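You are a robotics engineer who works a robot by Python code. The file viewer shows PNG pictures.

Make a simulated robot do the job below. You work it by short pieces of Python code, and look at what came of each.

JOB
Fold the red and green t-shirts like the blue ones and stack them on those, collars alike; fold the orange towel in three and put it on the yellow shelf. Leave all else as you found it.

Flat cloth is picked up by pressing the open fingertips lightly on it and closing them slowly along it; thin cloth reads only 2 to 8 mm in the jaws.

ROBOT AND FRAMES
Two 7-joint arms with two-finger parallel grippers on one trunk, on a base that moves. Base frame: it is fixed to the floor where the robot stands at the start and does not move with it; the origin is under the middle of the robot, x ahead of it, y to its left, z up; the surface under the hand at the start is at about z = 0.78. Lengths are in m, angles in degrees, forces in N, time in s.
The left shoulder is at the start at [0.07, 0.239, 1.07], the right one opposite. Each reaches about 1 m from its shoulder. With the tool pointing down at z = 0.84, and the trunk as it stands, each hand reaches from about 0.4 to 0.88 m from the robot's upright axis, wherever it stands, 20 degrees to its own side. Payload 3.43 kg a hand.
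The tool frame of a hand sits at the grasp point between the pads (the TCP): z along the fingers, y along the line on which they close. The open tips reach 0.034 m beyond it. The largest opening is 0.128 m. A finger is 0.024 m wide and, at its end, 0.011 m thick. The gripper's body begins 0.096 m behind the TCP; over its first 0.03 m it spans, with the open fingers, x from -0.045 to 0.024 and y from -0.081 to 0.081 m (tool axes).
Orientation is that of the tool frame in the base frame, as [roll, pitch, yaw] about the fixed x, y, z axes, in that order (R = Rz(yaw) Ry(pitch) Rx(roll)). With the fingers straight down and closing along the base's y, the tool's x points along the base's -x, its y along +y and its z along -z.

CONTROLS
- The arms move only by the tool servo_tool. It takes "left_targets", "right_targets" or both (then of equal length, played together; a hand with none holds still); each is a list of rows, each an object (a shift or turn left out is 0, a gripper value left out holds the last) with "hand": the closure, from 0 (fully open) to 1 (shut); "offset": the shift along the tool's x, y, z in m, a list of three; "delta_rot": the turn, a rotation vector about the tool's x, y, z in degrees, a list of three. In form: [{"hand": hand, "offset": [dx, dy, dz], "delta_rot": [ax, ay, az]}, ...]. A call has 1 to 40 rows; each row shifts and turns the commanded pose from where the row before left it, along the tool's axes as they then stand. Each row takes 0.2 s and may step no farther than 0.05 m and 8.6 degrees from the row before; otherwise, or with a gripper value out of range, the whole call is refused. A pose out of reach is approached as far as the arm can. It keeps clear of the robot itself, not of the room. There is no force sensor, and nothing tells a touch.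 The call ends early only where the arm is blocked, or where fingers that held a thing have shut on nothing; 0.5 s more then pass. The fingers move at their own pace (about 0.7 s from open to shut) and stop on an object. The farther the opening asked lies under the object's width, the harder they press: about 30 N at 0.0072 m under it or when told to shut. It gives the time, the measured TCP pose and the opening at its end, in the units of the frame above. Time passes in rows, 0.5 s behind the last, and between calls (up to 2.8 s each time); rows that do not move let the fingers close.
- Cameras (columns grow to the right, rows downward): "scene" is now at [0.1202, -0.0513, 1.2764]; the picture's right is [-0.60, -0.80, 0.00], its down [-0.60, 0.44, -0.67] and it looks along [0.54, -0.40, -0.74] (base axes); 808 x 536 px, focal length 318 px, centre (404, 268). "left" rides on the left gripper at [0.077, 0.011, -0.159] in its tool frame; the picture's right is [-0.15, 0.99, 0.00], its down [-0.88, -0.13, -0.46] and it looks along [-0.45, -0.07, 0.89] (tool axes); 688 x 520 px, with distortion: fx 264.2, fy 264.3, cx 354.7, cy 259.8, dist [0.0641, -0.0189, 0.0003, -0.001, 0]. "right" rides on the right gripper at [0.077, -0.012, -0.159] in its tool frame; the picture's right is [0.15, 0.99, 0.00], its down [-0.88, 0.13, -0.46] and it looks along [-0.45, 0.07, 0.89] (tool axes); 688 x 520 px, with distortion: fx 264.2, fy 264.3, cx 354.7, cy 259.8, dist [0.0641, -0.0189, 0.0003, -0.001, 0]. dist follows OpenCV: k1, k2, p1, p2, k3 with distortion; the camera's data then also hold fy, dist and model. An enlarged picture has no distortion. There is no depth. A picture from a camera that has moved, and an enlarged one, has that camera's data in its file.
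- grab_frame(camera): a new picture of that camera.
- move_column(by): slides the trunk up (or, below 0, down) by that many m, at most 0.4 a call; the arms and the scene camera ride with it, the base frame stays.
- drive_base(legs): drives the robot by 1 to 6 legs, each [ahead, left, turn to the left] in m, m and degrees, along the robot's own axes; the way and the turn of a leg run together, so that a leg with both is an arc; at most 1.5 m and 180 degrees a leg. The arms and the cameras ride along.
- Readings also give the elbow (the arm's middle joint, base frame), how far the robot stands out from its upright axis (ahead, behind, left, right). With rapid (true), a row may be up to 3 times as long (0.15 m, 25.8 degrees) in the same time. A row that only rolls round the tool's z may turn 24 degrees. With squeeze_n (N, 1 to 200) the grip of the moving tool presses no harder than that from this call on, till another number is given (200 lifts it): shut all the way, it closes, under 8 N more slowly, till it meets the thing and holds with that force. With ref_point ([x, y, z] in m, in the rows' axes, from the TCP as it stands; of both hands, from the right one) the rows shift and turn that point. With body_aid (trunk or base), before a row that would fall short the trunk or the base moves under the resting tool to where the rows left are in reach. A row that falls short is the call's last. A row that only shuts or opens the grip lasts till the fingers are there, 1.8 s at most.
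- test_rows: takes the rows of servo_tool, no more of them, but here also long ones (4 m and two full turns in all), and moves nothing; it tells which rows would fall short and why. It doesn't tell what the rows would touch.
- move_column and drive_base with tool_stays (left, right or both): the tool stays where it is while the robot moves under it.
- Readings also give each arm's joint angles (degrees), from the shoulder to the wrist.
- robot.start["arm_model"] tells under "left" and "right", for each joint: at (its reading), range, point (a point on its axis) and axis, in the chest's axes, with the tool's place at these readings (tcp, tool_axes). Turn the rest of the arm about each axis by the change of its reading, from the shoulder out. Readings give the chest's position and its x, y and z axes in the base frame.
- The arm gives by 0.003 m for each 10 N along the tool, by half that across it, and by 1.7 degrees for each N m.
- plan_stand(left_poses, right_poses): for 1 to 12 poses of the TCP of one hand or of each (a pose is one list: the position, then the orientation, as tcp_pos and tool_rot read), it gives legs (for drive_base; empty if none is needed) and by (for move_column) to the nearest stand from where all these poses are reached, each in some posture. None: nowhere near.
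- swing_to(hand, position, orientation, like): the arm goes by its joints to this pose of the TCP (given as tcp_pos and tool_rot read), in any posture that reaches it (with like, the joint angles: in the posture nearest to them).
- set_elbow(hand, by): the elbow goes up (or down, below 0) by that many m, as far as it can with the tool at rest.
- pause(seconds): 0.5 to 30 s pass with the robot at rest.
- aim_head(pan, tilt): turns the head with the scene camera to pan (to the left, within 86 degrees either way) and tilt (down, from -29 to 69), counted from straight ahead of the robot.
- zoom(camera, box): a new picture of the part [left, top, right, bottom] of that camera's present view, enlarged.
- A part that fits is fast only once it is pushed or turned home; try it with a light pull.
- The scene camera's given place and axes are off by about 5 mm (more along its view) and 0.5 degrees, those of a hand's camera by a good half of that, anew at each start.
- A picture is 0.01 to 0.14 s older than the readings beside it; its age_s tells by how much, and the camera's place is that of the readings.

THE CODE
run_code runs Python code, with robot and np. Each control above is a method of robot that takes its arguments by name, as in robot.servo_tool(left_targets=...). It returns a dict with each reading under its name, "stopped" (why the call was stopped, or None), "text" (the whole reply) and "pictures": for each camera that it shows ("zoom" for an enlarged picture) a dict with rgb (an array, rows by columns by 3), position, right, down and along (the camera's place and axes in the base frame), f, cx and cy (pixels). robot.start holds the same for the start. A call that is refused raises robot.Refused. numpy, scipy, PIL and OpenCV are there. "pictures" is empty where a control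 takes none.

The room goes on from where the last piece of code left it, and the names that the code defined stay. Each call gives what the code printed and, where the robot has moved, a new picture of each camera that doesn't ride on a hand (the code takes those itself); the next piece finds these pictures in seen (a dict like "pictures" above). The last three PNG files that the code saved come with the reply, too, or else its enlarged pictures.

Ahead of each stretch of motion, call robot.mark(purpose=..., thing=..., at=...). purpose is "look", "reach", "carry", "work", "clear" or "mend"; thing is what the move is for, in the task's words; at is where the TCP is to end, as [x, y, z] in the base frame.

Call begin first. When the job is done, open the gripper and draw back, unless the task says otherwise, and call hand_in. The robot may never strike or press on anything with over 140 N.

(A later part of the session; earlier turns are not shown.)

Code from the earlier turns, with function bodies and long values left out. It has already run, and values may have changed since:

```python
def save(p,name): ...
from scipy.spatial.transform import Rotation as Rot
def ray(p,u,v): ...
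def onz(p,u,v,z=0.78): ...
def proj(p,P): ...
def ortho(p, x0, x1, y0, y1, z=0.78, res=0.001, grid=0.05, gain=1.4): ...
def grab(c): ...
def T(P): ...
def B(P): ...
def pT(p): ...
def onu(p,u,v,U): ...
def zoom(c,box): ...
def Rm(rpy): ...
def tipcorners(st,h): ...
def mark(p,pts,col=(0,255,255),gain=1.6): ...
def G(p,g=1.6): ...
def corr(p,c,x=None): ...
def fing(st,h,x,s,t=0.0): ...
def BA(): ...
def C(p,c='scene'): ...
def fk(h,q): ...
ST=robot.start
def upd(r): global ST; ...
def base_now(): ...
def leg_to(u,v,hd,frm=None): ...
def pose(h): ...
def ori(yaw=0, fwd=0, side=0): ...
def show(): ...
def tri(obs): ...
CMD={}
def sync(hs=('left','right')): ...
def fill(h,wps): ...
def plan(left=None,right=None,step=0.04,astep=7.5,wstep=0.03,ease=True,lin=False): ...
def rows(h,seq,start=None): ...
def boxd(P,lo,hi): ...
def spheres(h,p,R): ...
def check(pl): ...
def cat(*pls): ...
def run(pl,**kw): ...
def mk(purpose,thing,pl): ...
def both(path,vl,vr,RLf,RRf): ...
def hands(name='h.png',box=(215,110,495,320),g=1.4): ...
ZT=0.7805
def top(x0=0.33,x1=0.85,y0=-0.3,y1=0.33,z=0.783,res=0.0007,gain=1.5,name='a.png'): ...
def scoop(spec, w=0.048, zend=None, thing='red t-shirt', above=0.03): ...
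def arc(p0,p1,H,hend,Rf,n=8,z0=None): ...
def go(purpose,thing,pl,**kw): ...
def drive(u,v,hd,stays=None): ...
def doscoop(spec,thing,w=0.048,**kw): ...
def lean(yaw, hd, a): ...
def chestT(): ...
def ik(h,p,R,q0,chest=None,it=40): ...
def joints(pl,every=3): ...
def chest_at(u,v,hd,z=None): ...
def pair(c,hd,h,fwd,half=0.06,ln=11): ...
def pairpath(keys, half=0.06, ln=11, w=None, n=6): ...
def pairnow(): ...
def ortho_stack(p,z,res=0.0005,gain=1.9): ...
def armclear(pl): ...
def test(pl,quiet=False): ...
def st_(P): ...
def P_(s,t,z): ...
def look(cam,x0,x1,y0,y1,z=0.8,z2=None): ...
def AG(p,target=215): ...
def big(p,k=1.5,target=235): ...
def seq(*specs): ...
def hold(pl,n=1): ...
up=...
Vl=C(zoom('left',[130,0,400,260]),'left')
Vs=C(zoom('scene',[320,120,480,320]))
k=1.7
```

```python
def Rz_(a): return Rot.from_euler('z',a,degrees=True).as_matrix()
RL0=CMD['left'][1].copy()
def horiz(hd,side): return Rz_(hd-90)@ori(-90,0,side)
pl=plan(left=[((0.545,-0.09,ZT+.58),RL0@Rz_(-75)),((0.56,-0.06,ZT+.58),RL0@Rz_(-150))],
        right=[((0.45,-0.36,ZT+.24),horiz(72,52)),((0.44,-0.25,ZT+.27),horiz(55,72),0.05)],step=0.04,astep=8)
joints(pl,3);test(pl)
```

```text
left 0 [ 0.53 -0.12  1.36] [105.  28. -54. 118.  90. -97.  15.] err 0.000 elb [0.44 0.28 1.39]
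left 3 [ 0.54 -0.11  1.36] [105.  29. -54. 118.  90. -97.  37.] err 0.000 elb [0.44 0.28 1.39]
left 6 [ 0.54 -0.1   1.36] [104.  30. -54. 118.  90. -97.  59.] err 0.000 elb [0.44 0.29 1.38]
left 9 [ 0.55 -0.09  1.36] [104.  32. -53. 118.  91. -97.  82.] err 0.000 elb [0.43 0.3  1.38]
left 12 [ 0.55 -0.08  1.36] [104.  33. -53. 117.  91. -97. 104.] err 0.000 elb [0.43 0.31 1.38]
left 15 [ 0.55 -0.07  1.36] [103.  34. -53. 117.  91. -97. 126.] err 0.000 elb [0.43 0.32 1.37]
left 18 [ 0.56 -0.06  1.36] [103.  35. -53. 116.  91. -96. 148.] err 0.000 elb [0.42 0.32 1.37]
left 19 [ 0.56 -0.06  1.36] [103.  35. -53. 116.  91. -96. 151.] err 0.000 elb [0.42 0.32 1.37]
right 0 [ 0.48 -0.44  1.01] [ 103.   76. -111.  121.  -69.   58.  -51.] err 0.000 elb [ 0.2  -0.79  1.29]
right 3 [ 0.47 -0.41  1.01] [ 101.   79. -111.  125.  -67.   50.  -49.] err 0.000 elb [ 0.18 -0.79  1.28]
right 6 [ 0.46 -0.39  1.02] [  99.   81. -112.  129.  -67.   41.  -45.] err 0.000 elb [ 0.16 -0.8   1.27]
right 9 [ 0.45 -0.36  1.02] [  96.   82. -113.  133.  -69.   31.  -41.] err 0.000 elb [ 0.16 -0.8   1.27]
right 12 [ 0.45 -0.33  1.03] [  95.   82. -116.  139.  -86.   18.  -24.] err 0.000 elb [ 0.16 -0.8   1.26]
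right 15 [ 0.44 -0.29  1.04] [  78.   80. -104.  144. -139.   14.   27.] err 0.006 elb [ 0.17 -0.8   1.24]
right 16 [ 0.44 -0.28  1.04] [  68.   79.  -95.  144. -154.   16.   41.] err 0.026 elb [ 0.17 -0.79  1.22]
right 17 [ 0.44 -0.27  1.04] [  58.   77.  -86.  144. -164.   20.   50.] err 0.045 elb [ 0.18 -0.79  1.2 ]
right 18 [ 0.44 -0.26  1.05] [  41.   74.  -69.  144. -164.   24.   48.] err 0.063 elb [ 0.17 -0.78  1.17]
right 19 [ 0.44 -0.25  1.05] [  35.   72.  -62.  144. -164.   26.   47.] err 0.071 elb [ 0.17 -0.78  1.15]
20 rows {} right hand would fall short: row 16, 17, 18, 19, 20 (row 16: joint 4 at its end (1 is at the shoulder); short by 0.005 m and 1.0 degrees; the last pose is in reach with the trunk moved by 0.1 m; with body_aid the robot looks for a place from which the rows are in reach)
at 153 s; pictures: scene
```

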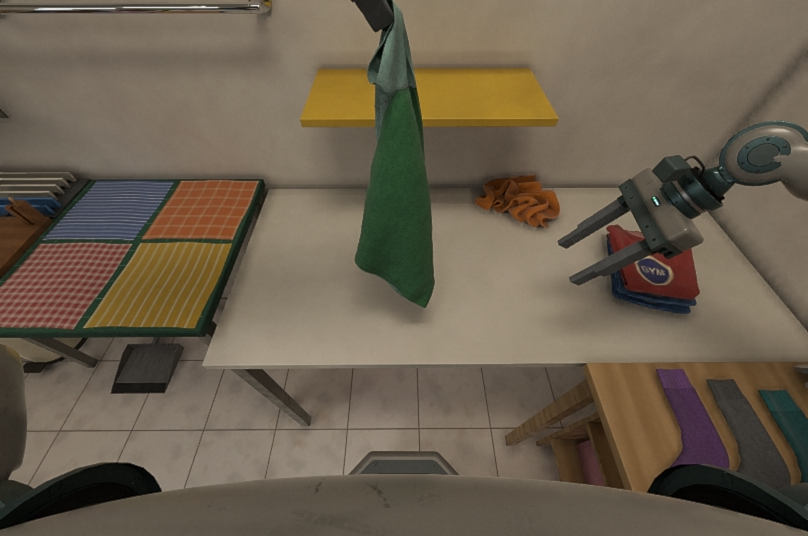

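```python
for b,hang in (((-0.08,-0.06,0),(0.57,0.0)),((-0.10,-0.08,0),(0.58,0.0)),((-0.08,-0.02,0),(0.58,0.02))):
    ch=chest_at(*b);print(b)
    q=ST['left_joint angles']
    for a in (0,-60,-120,-170): q,e,el=ik('left',np.r_[hang,ZT+.58],RL0@Rz_(a),q,ch,100)
    print(' L',q.round(),e.round(3),el.round(2))
    for hd,sd in((80,75),(75,65),(90,80)):
        q=ST['right_joint angles']
        for d in (0.16,0.02):
            p=np.r_[np.array(hang)+[-0.02,-0.04]-d*np.array([np.cos(np.radians(hd)),np.sin(np.radians(hd))]),1.05]
            q,e,el=ik('right',p,horiz(hd,sd),q,ch,100);print(' R',hd,sd,d,q.round(),e.round(3),el.round(2))
```

```text
(-0.08, -0.06, 0)
 L [ 97.  26. -49. 101.  81. -99. 159.] 0.0 [0.38 0.35 1.34]
 R 80 75 0.16 [ 73.  60. -91. 102. -19.  36. -92.] 0.0 [ 0.22 -0.65  1.2 ]
 R 80 75 0.02 [ 77.  45. -95. 102. -22.  21. -85.] 0.0 [ 0.3  -0.58  1.2 ]
 R 75 65 0.16 [ 84.  62. -99. 112. -40.  26. -66.] 0.0 [ 0.21 -0.66  1.24]
 R 75 65 0.02 [  91.   44. -108.  108.  -47.   12.  -52.] 0.0 [ 0.32 -0.57  1.27]
 R 90 80 0.16 [  73.   52.  -90.   84.  -11.   56. -101.] 0.0 [ 0.26 -0.62  1.19]
 R 90 80 0.02 [ 74.  41. -92.  90. -13.  39. -97.] 0.0 [ 0.32 -0.56  1.18]
(-0.1, -0.08, 0)
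 L [ 96.  27. -48.  96.  80. -98. 153.] 0.0 [0.35 0.33 1.33]
 R 80 75 0.16 [ 73.  56. -89.  97. -21.  37. -89.] 0.0 [ 0.22 -0.65  1.19]
 R 80 75 0.02 [ 77.  41. -93.  96. -24.  23. -83.] 0.0 [ 0.3  -0.57  1.19]
 R 75 65 0.16 [ 83.  58. -98. 107. -40.  27. -65.] 0.0 [ 0.22 -0.66  1.24]
 R 75 65 0.02 [  89.   40. -105.  102.  -46.   15.  -53.] 0.0 [ 0.31 -0.57  1.26]
 R 90 80 0.16 [ 73.  48. -89.  79. -13.  57. -99.] 0.0 [ 0.27 -0.61  1.18]
 R 90 80 0.02 [ 74.  37. -90.  83. -14.  42. -96.] 0.0 [ 0.31 -0.55  1.17]
(-0.08, -0.02, 0)
 L [  96.   23.  -48.   98.   78. -100.  158.] 0.0 [0.39 0.37 1.33]
 R 80 75 0.16 [ 74.  61. -91.  99. -17.  39. -94.] 0.0 [ 0.21 -0.62  1.21]
 R 80 75 0.02 [ 77.  46. -95. 100. -20.  25. -87.] 0.0 [ 0.3  -0.55  1.2 ]
 R 75 65 0.16 [ 83.  63. -99. 109. -36.  30. -71.] 0.0 [ 0.21 -0.63  1.24]
 R 75 65 0.02 [  89.   46. -106.  106.  -42.   16.  -57.] 0.0 [ 0.31 -0.54  1.26]
 R 90 80 0.16 [  74.   52.  -91.   81.  -10.   59. -102.] 0.0 [ 0.26 -0.58  1.19]
 R 90 80 0.02 [ 74.  42. -92.  87. -12.  43. -98.] 0.0 [ 0.31 -0.52  1.18]
at 153 s; pictures: none, as the robot has not moved
```

```python
robot.mark(purpose='reach',thing='green t-shirt',at=B([0.55,-0.07,1.05]).tolist())
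drive(-0.08,-0.05,0,'left')
RL0=ori(-90,30,-28)
pl=plan(left=[((0.55,-0.06,ZT+.58),RL0@Rz_(-85)),((0.57,0.0,ZT+.58),RL0@Rz_(-170))],
        right=[((0.46,-0.29,ZT+.25),horiz(88,55)),((0.53,-0.20,ZT+.27),horiz(86,78),0.05)],step=0.04,astep=8)
joints(pl,7);go('reach','green t-shirt',pl);show()
```

```text
base [-0.0826 -0.0537  0.3   ]
left 0 [ 0.53 -0.12  1.36] [105.  17. -60. 102.  81. -93.   8.] err 0.000 elb [0.39 0.28 1.39]
left 7 [ 0.54 -0.08  1.36] [102.  20. -56. 103.  81. -96.  58.] err 0.000 elb [0.39 0.31 1.37]
left 14 [ 0.56 -0.04  1.36] [ 99.  23. -52. 103.  81. -98. 107.] err 0.000 elb [0.39 0.33 1.35]
left 21 [ 0.57 -0.    1.36] [  96.   25.  -48.  102.   80. -100.  157.] err 0.000 elb [0.38 0.35 1.33]
left 22 [ 0.57 -0.    1.36] [  96.   25.  -47.  102.   80. -101.  160.] err 0.000 elb [0.38 0.35 1.33]
right 0 [ 0.41 -0.35  1.01] [ 103.   75. -111.  120.  -68.   59.  -53.] err 0.000 elb [ 0.13 -0.7   1.29]
right 7 [ 0.44 -0.31  1.02] [  96.   72. -107.  111.  -48.   52.  -69.] err 0.000 elb [ 0.16 -0.69  1.28]
right 14 [ 0.48 -0.26  1.04] [  86.   67. -101.  103.  -29.   48.  -85.] err 0.000 elb [ 0.19 -0.67  1.25]
right 21 [ 0.53 -0.2   1.05] [ 74.  59. -93.  95. -14.  46. -98.] err 0.000 elb [ 0.23 -0.64  1.2 ]
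right 22 [ 0.53 -0.2   1.05] [ 74.  58. -92.  95. -13.  46. -99.] err 0.000 elb [ 0.24 -0.64  1.2 ]
23 rows {} every row is in reach
left err mm [-0.3  1.3  0.5] deg [0.2 0.1 0. ] w 0.0025
right err mm [-0.5  0.9  0.8] deg [-0.1 -0.2  0. ] w 0.0493
t 162.2 base [-0.0825 -0.0538  0.3   ] chest z 1.2702 head [-0.1, 52.0]
left tcp [0.5527 0.015  1.3871] tip [0.5697 0.0013 1.361 ] z [ 0.5  -0.4  -0.77] x [-0.15 -0.91  0.38] w 0.0025 q [95.9, 25.4, -46.6, 102.3, 80.2, -101.6, 160.1] elb [0.38 0.35 1.33]
right tcp [ 0.5272 -0.2322  1.0584] tip [ 0.5295 -0.1991  1.0513] z [ 0.07  0.98 -0.21] x [0.01 0.21 0.98] w 0.0493 q [73.4, 58.6, -90.9, 96.1, -13.9, 45.7, -98.2] elb [ 0.23 -0.64  1.2 ]
at 162 s; pictures: scene
```

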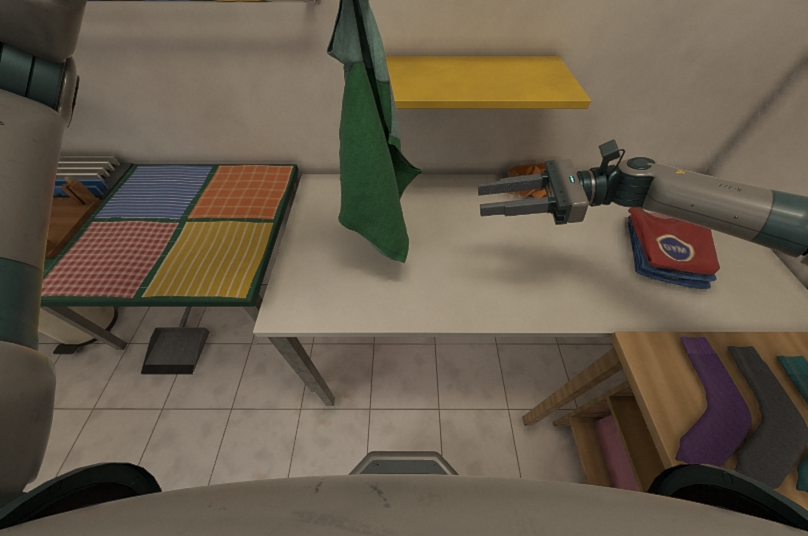

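```python
Vs=look('scene',0.46,0.68,-0.14,0.14,0.85,1.36);save(big(Vs,1.7),'a.png');Vr=C(grab('right'),'right');Vl=C(grab('left'),'left');save(big(Vr,1.8),'b.png');save(big(Vl,1.5),'h.png')
```

```text
at 165 s; pictures: a.png, b.png, h.png
```

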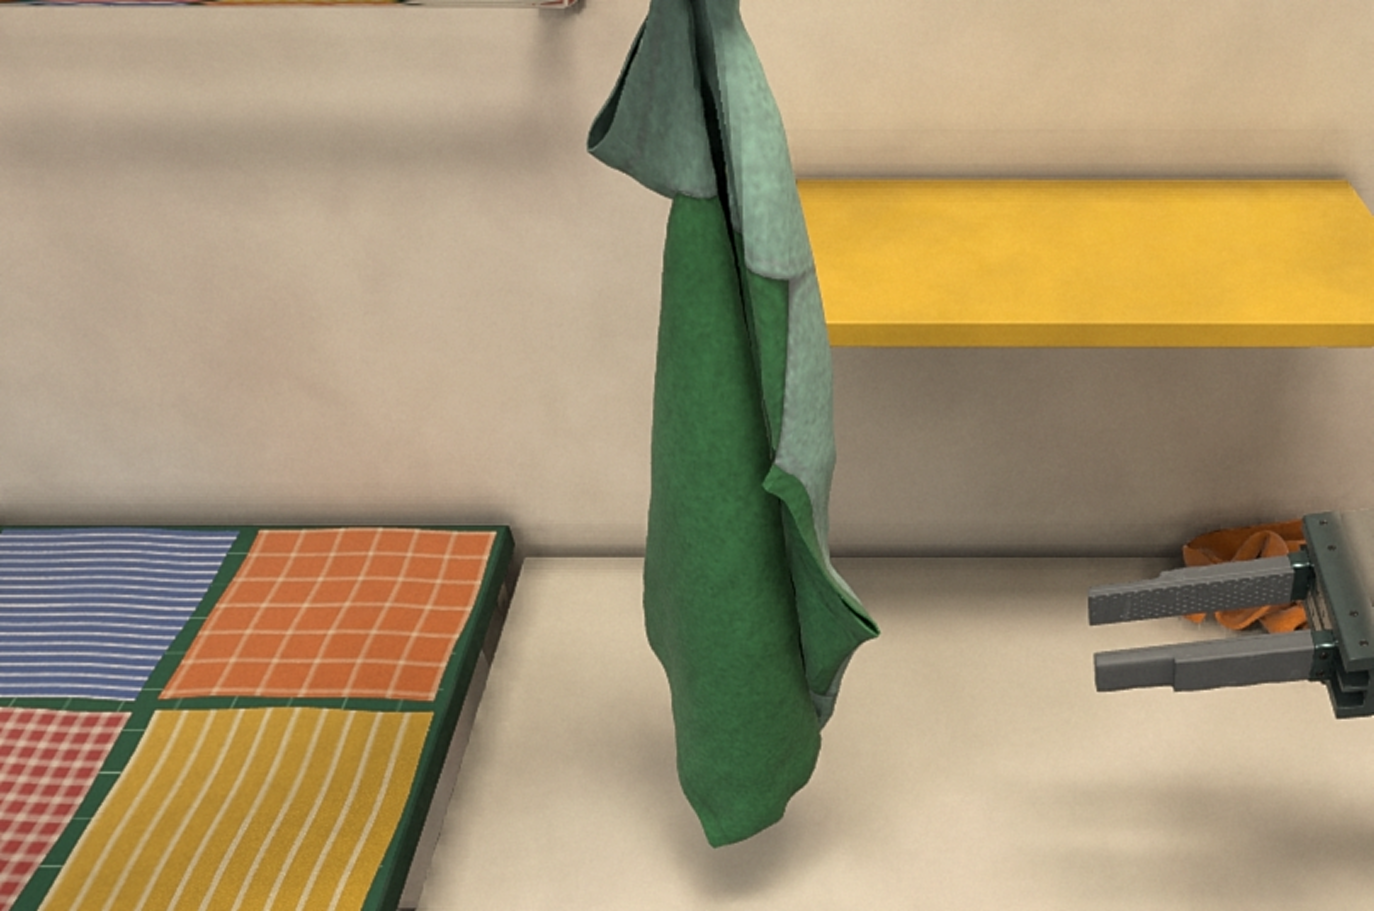

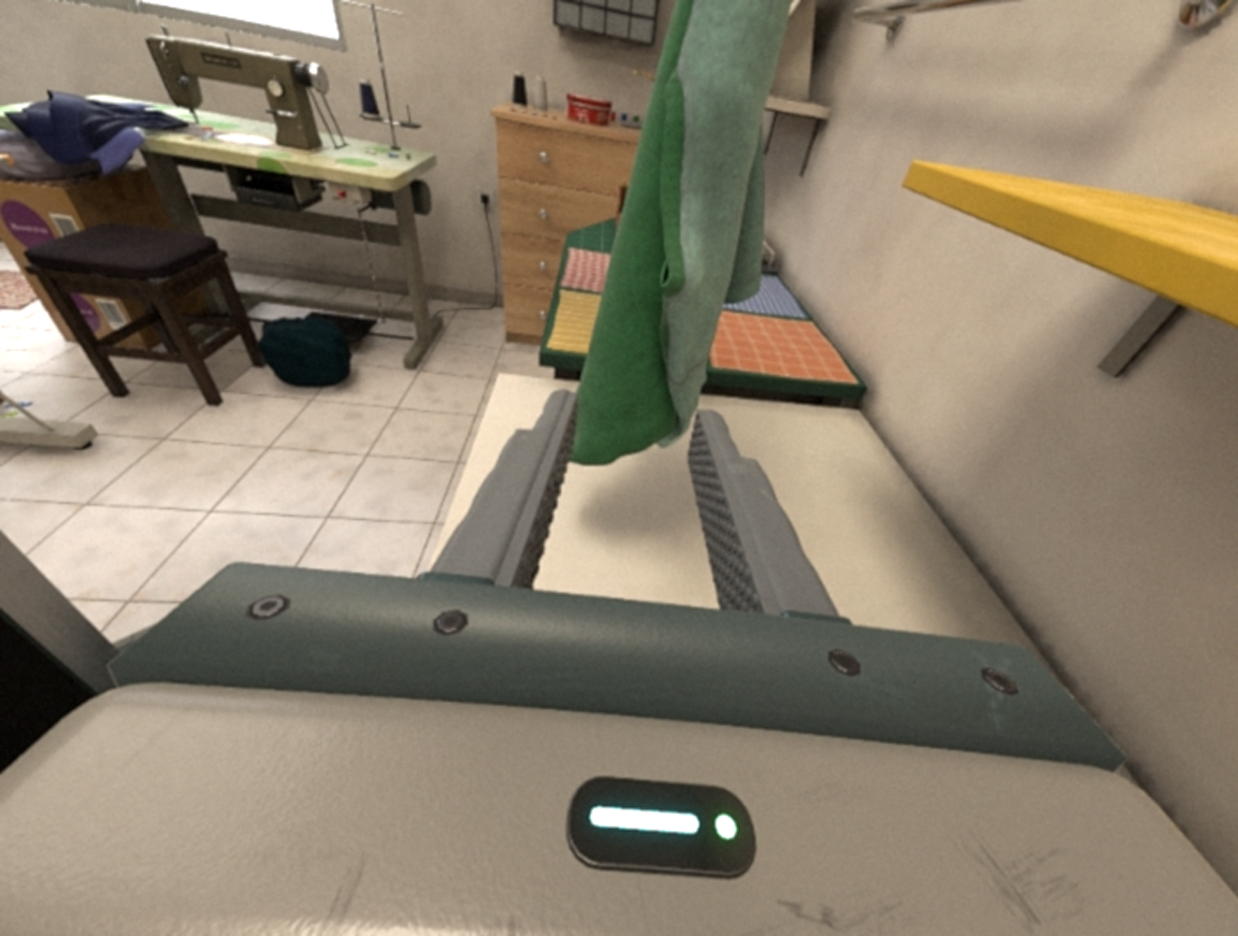

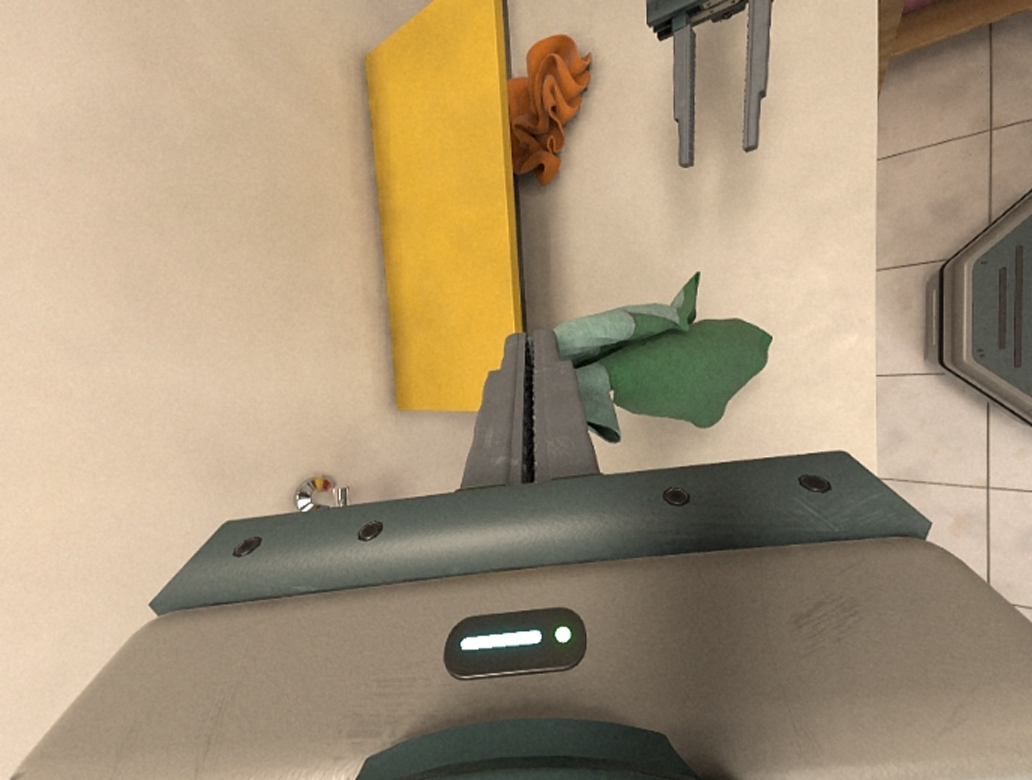

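```python
Vs=look('scene',0.46,0.68,-0.14,0.14,0.85,1.30);save(big(Vs,1.7),'a.png');Vr=C(zoom('right',[270,0,480,290]),'right');Vl=C(zoom('left',[340,160,540,310]),'left');save(big(Vr,1.8),'b.png');save(big(Vl,1.5),'h.png')
```

```text
at 169 s; pictures: a.png, b.png, h.png
```

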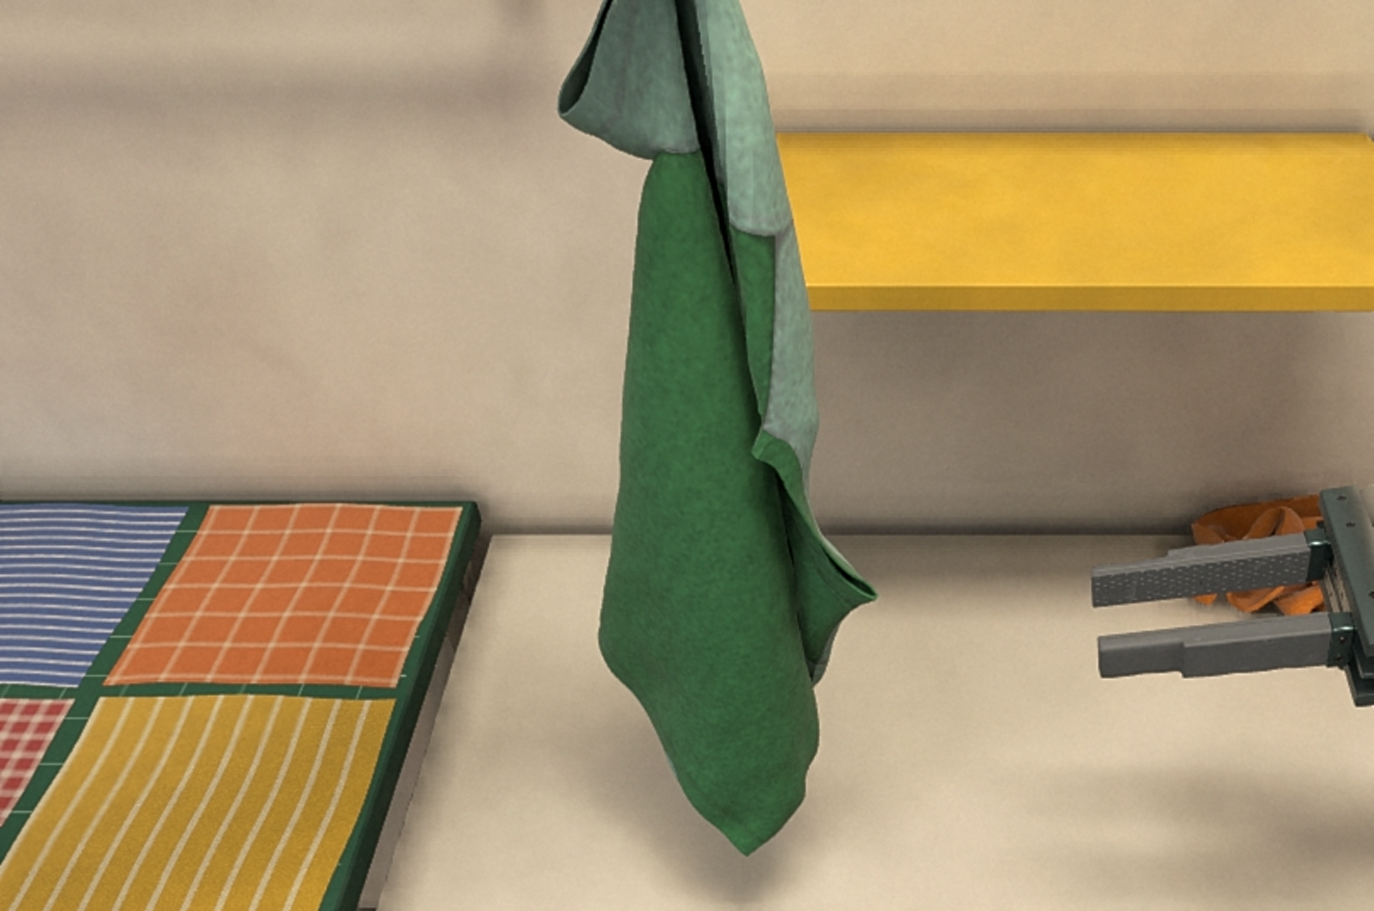

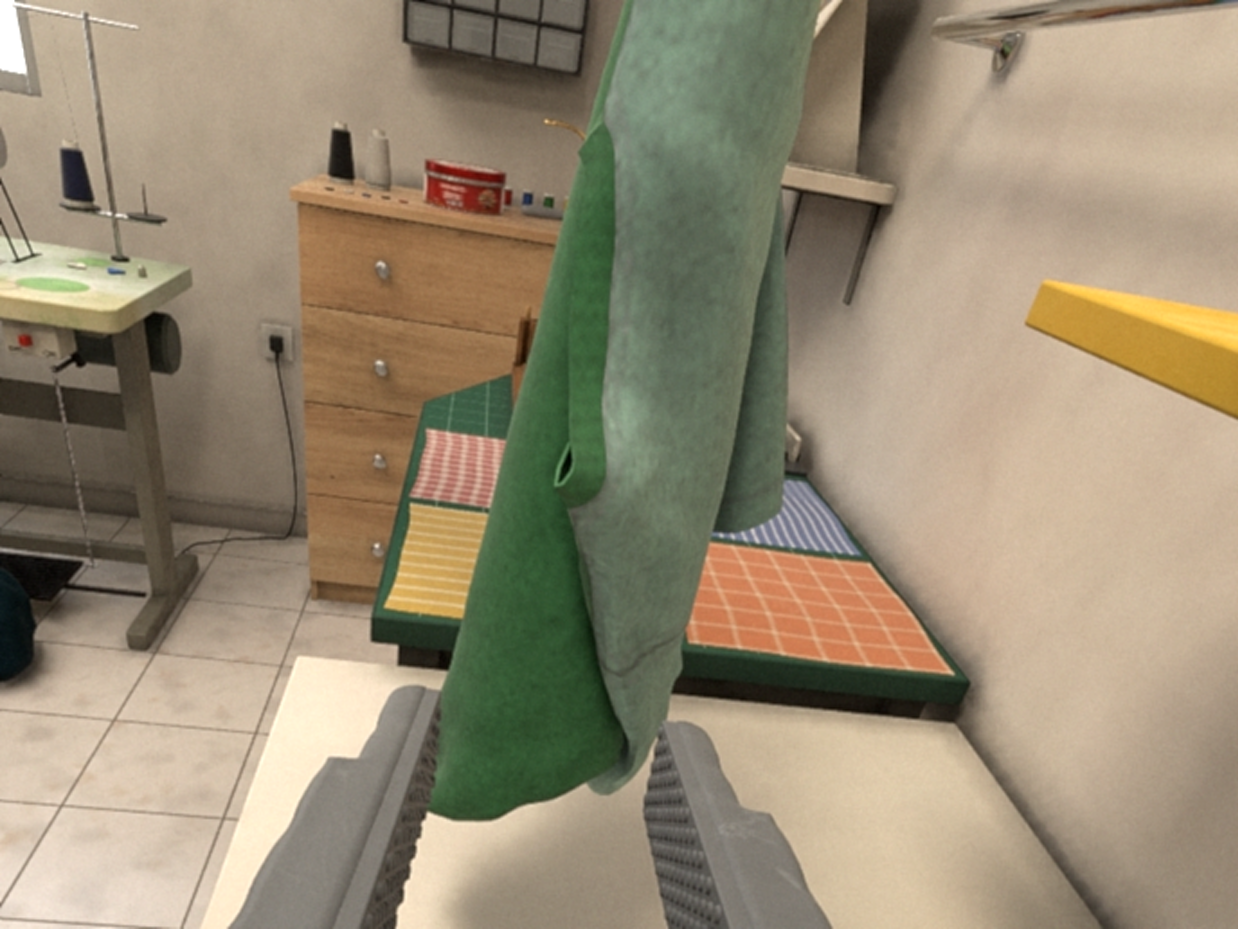

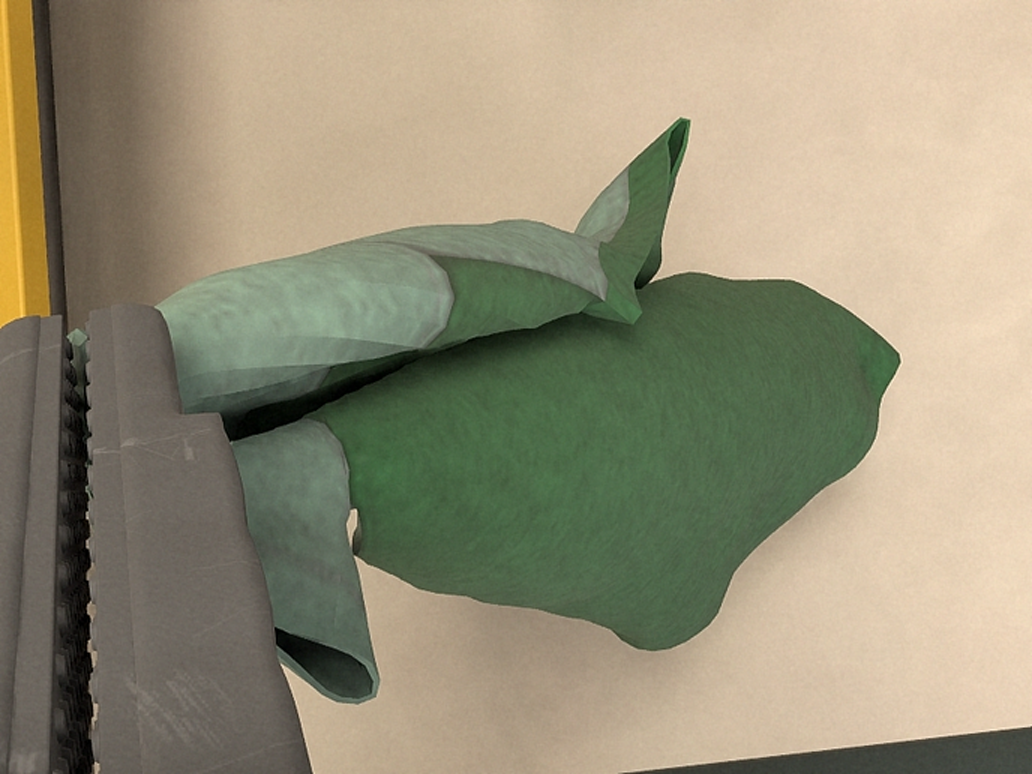

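```python
pl=plan(left=[((0.57,0.0,ZT+.58),RL0@Rz_(-115))],astep=5)
go('reach','green t-shirt',pl)
def three(zl=0.85,zh=1.3,rb=[270,0,480,290]):
    P=CMD['left'][0]
    Vs=look('scene',P[0]-.11,P[0]+.11,P[1]-.14,P[1]+.14,zl,zh);save(big(Vs,1.5),'a.png')
    Vr=C(zoom('right',rb),'right');save(big(Vr,1.5),'b.png')
    Vl=look('left',P[0]-.09,P[0]+.09,P[1]-.09,P[1]+.09,0.95,1.2);save(big(Vl,1.5),'h.png');return Vs,Vr,Vl
```

```text
13 rows {} every row is in reach
left err mm [-0.4  0.4  0.1] deg [-0.1 -0.  -0.2] w 0.0025
at 172 s; pictures: scene
```

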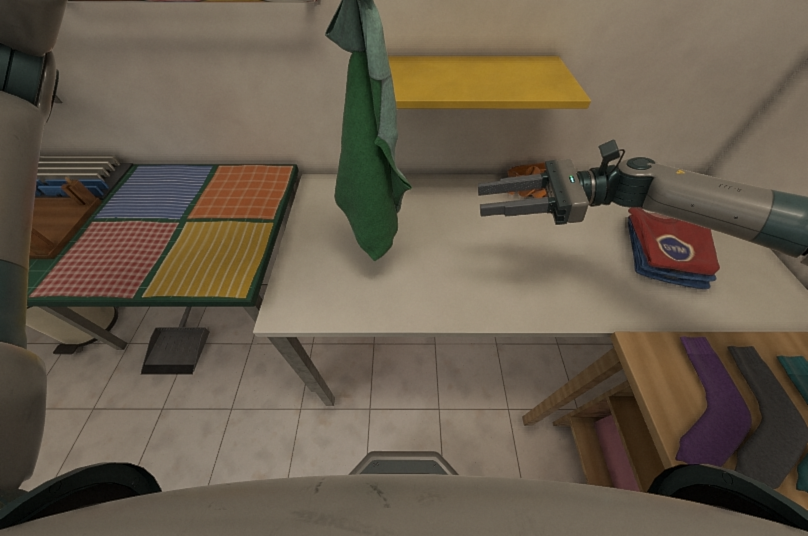

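```python
Vs,Vr,Vl=three()
```

```text
at 173 s; pictures: a.png, b.png, h.png
```

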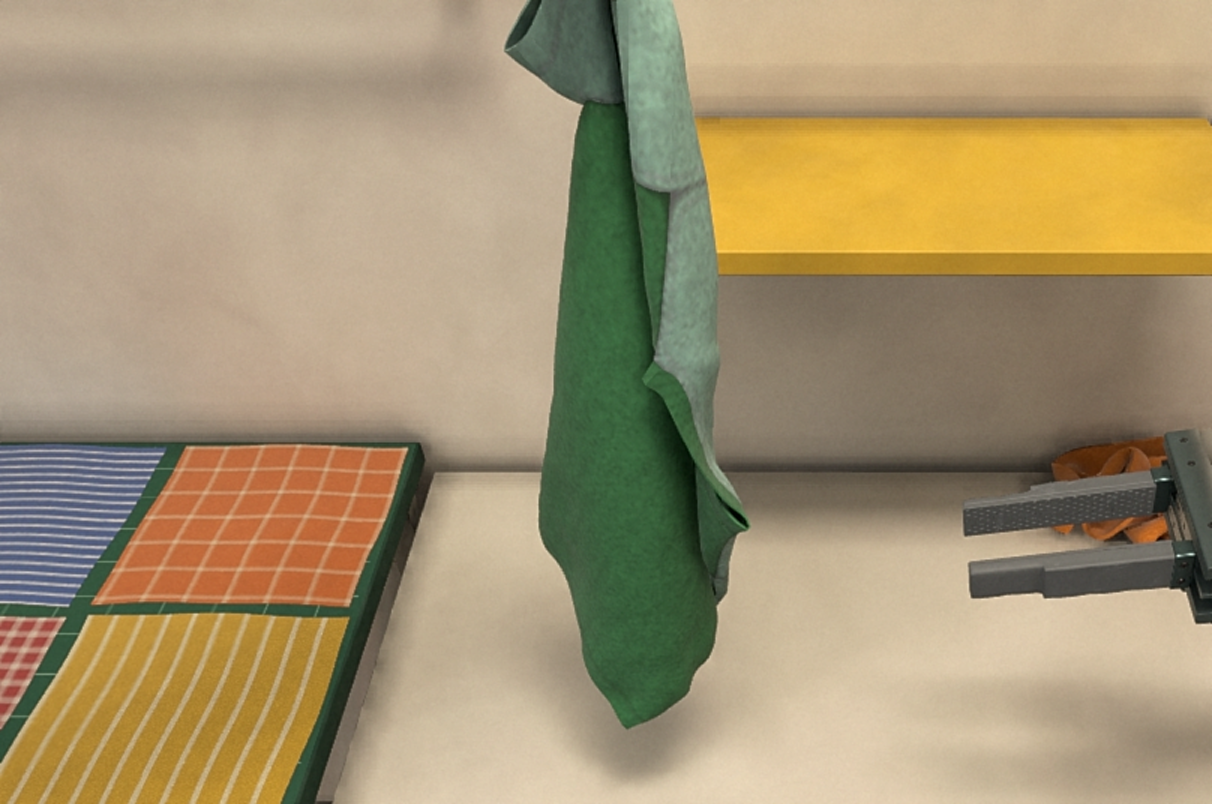

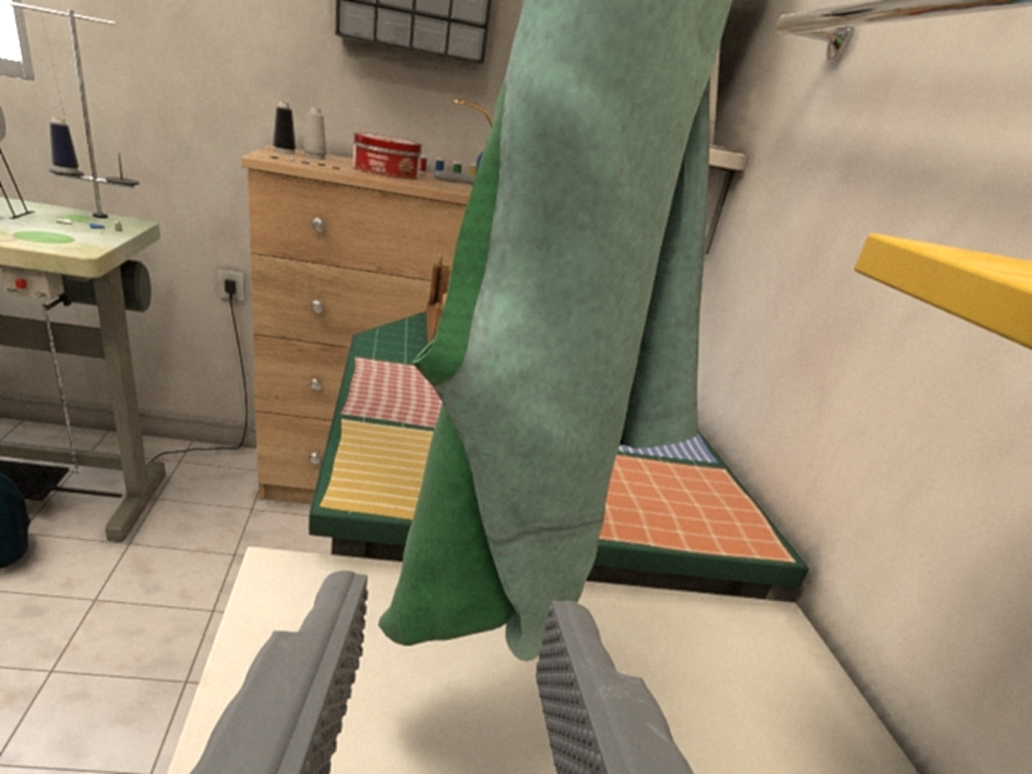

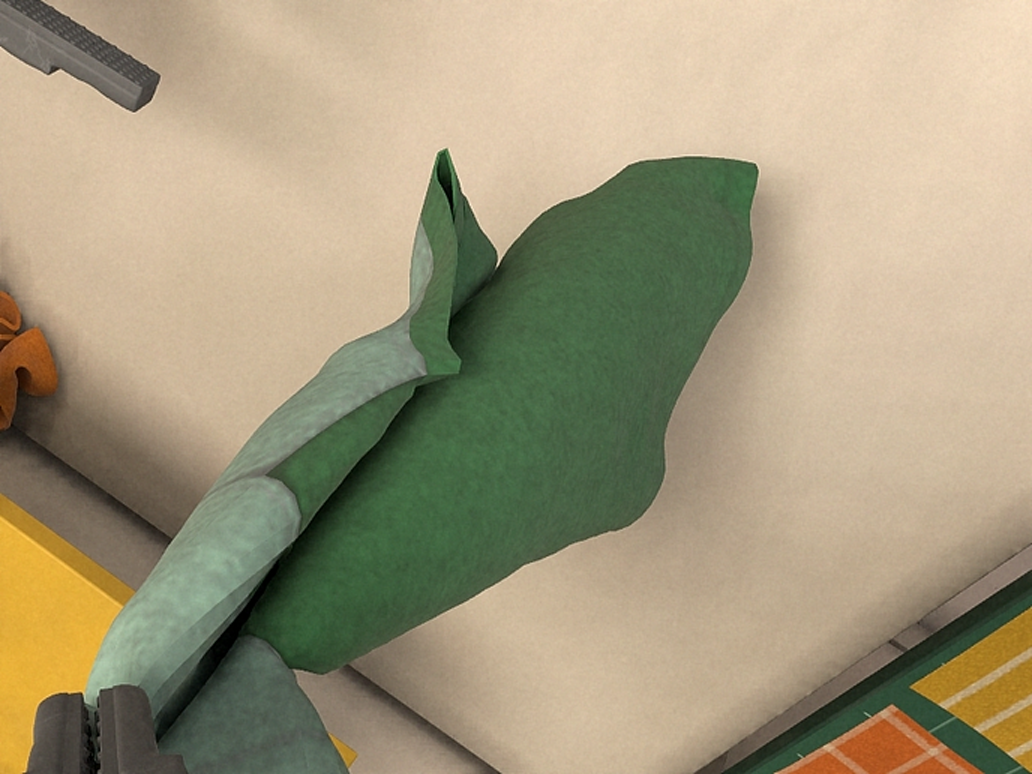

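```python
print(CMD['left'][1])
pl=plan(left=[((0.55,0.0,ZT+.53),ori(25,4,-4)),((0.55,0.0,ZT+.53),ori(-85,4,-4))],astep=7)
joints(pl,4);test(pl)
print(tri([(Vs,(628/1.5,728/1.5)),(Vl,(757/1.5,165/1.5))]))
```

```text
[[-0.7849 -0.366   0.5   ]
 [-0.5859  0.701  -0.4066]
 [-0.2017 -0.6121 -0.7647]]
left 0 [0.57 0.   1.35] [  98.   26.  -51.   99.   84. -100.  104.] err 0.000 elb [0.38 0.35 1.35]
left 4 [0.55 0.   1.31] [ 104.   16.  -62.   80.   95. -115.   94.] err 0.000 elb [0.39 0.28 1.39]
left 8 [0.55 0.   1.31] [ 107.   15.  -67.   77.   99. -115.   68.] err 0.000 elb [0.39 0.27 1.4 ]
left 12 [0.55 0.   1.31] [ 107.   15.  -67.   77.   99. -115.   40.] err 0.000 elb [0.39 0.27 1.4 ]
left 16 [0.55 0.   1.31] [ 107.   15.  -67.   77.   99. -115.   12.] err 0.000 elb [0.39 0.27 1.4 ]
left 20 [0.55 0.   1.31] [ 107.   15.  -67.   77.   99. -115.  -15.] err 0.000 elb [0.39 0.27 1.4 ]
left 21 [0.55 0.   1.31] [ 107.   15.  -67.   77.   99. -115.  -18.] err 0.000 elb [0.39 0.27 1.4 ]
22 rows {} every row is in reach
(array([0.519 , 0.0377, 0.8727]), [array([ 0.1, -0. ]), array([0.2, 0. ])])
at 173 s; pictures: scene
```

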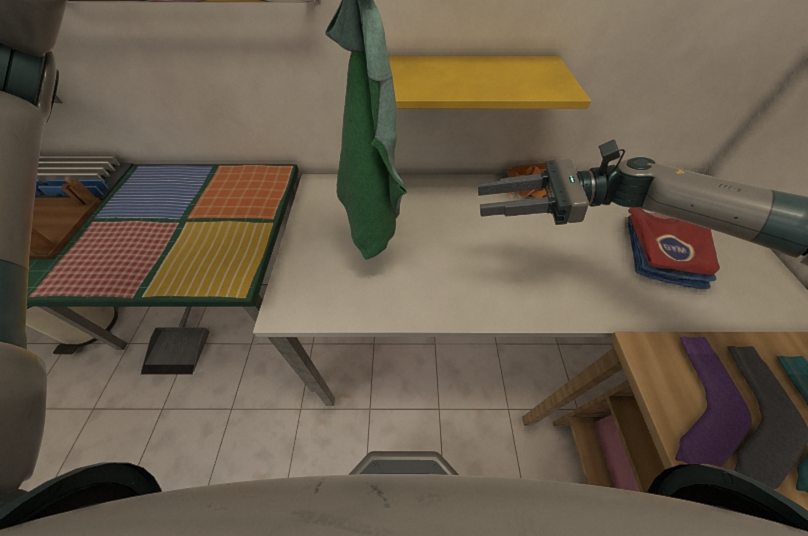

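```python
pl=plan(left=[((0.55,0.0,ZT+.535),ori(25,5,-5)),((0.55,0.0,ZT+.535),ori(-85,5,-5))],right=[((0.53,-0.20,ZT+.23),),((0.53,-0.20,ZT+.225),)],astep=7)
go('reach','green t-shirt',pl)
```

```text
22 rows {} every row is in reach
left err mm [-0.4  1.   0.3] deg [-0.1  0.   0.1] w 0.0025
right err mm [-0.2  0.5  0.5] deg [-0.  -0.1  0. ] w 0.0493
at 179 s; pictures: scene
```

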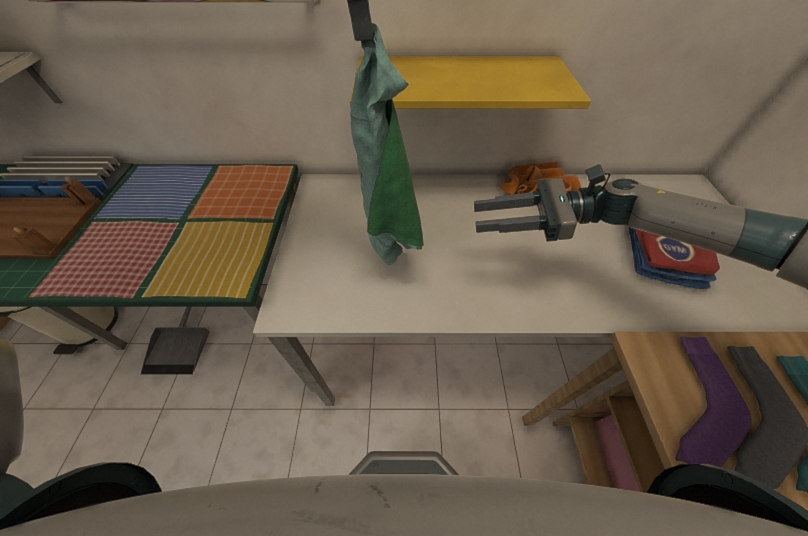

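```python
Vs,Vr,Vl=three(0.8,1.28)
```

```text
at 179 s; pictures: a.png, b.png, h.png
```

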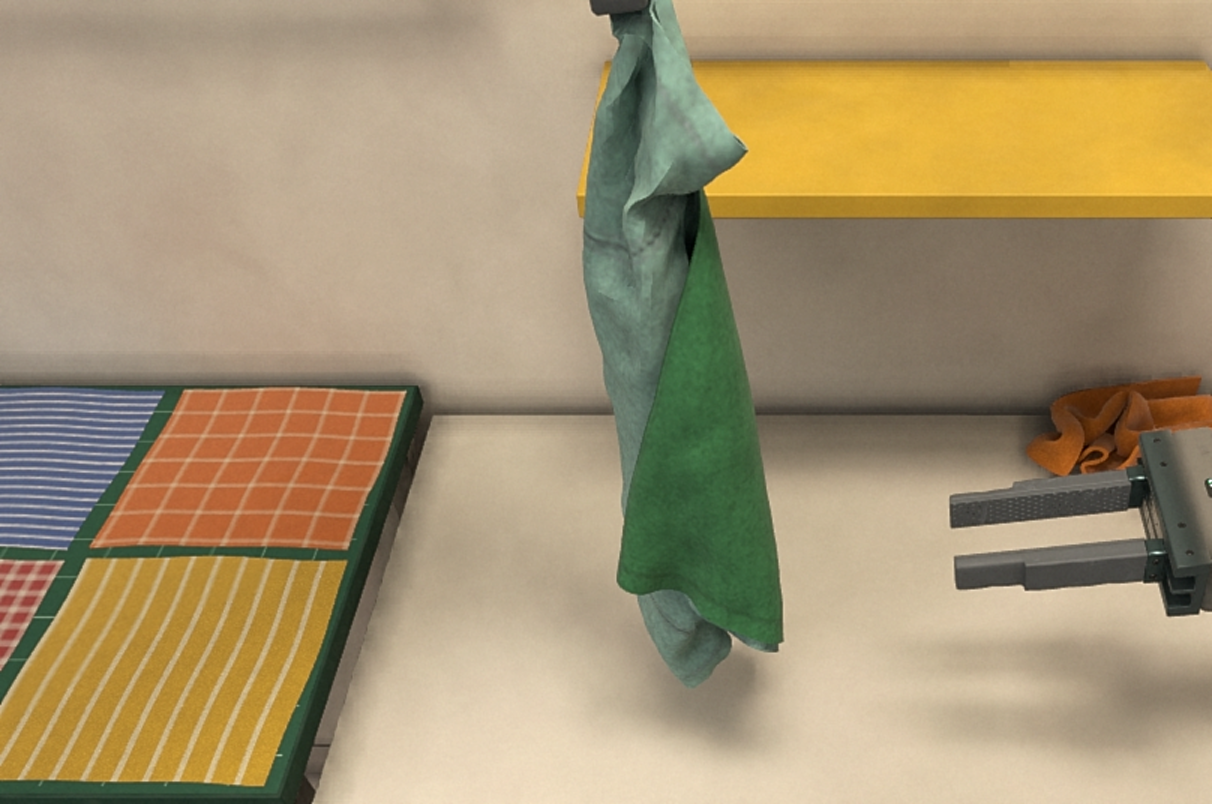

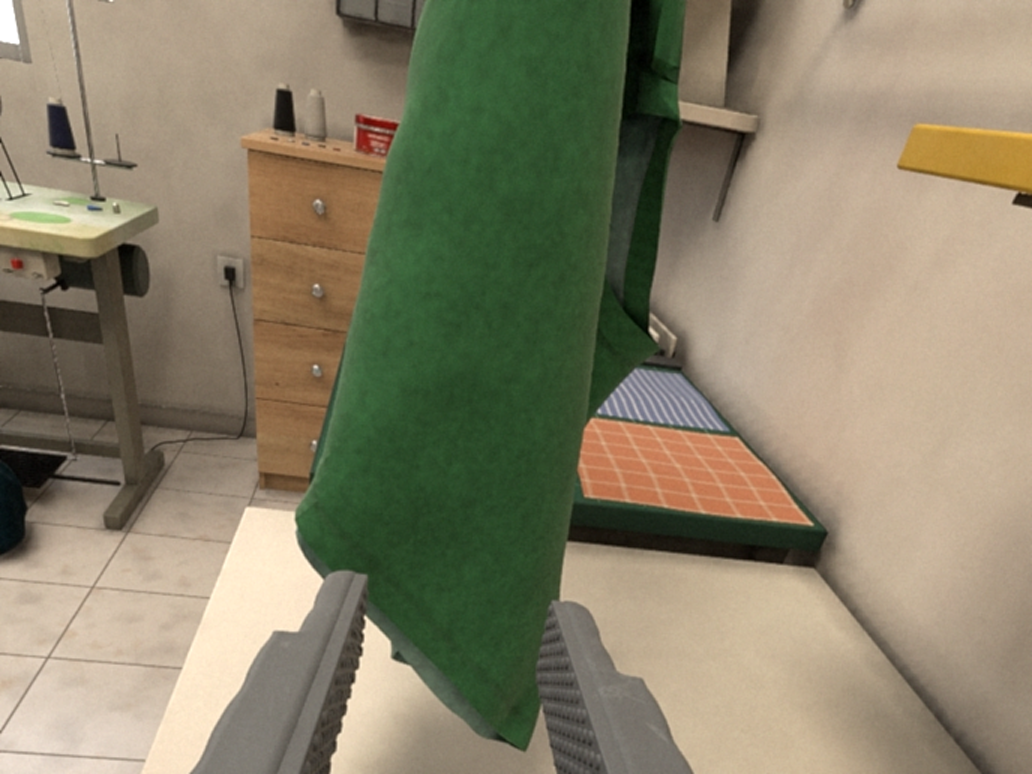

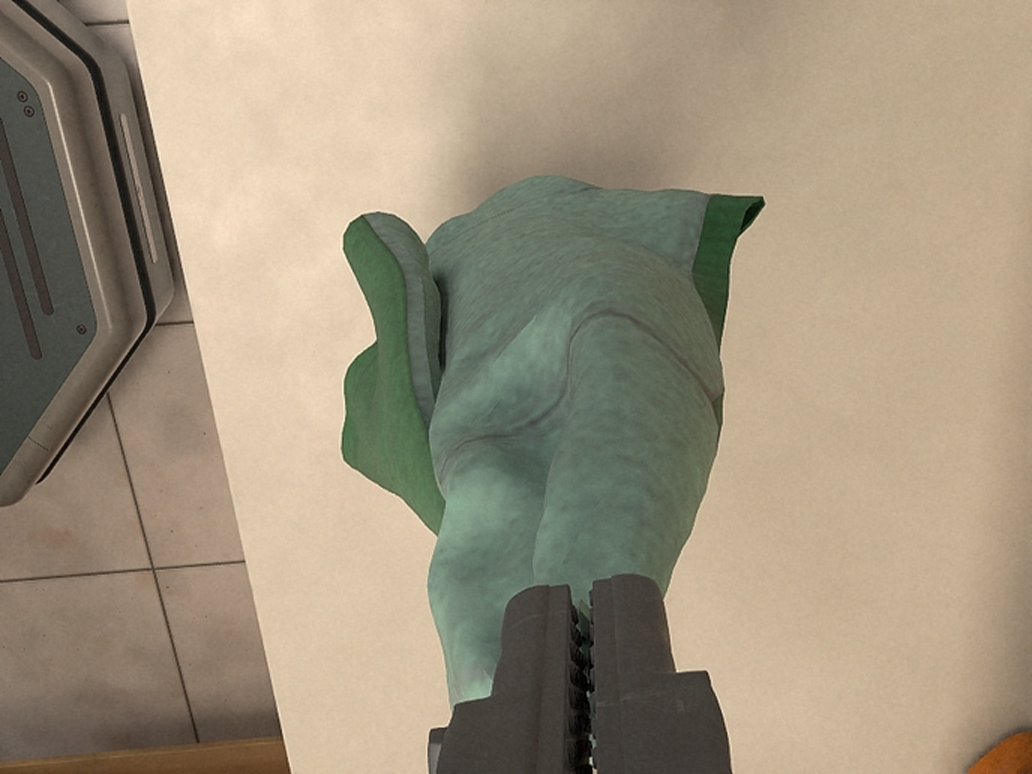

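```python
print('H1',tri([(Vs,(620/1.5,585/1.5)),(Vl,(352/1.5,222/1.5))]))
pl=plan(left=[((0.55,0.0,ZT+.535),ori(-10,5,-5)),((0.55,0.0,ZT+.535),ori(60,5,-5))],astep=7)
go('reach','green t-shirt',pl)
```

```text
H1 (array([0.489 , 0.0273, 1.0038]), [array([-0.5,  0.2]), array([0.4, 1. ])])
22 rows {} every row is in reach
left err mm [-0.2  1.4  0.3] deg [ 0.1 -0.  -0.1] w 0.0025
at 184 s; pictures: scene
```

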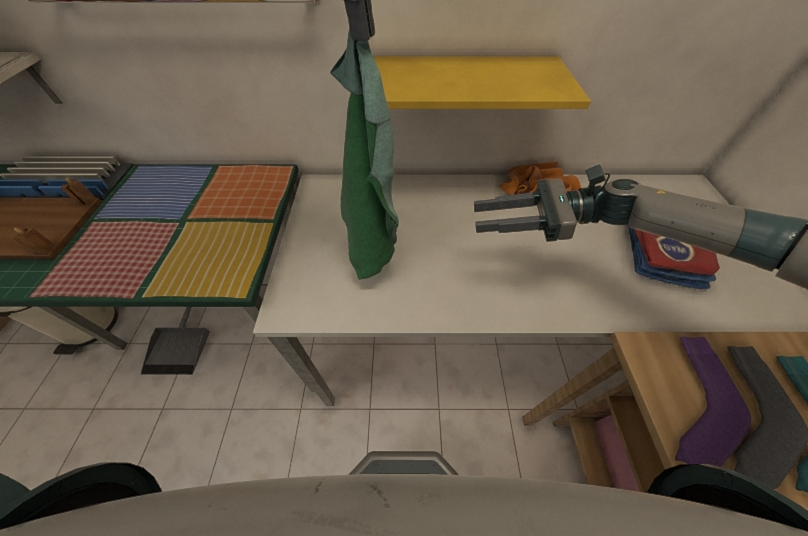

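```python
Vs,Vr,Vl=three(0.8,1.28)
```

```text
at 185 s; pictures: a.png, b.png, h.png
```

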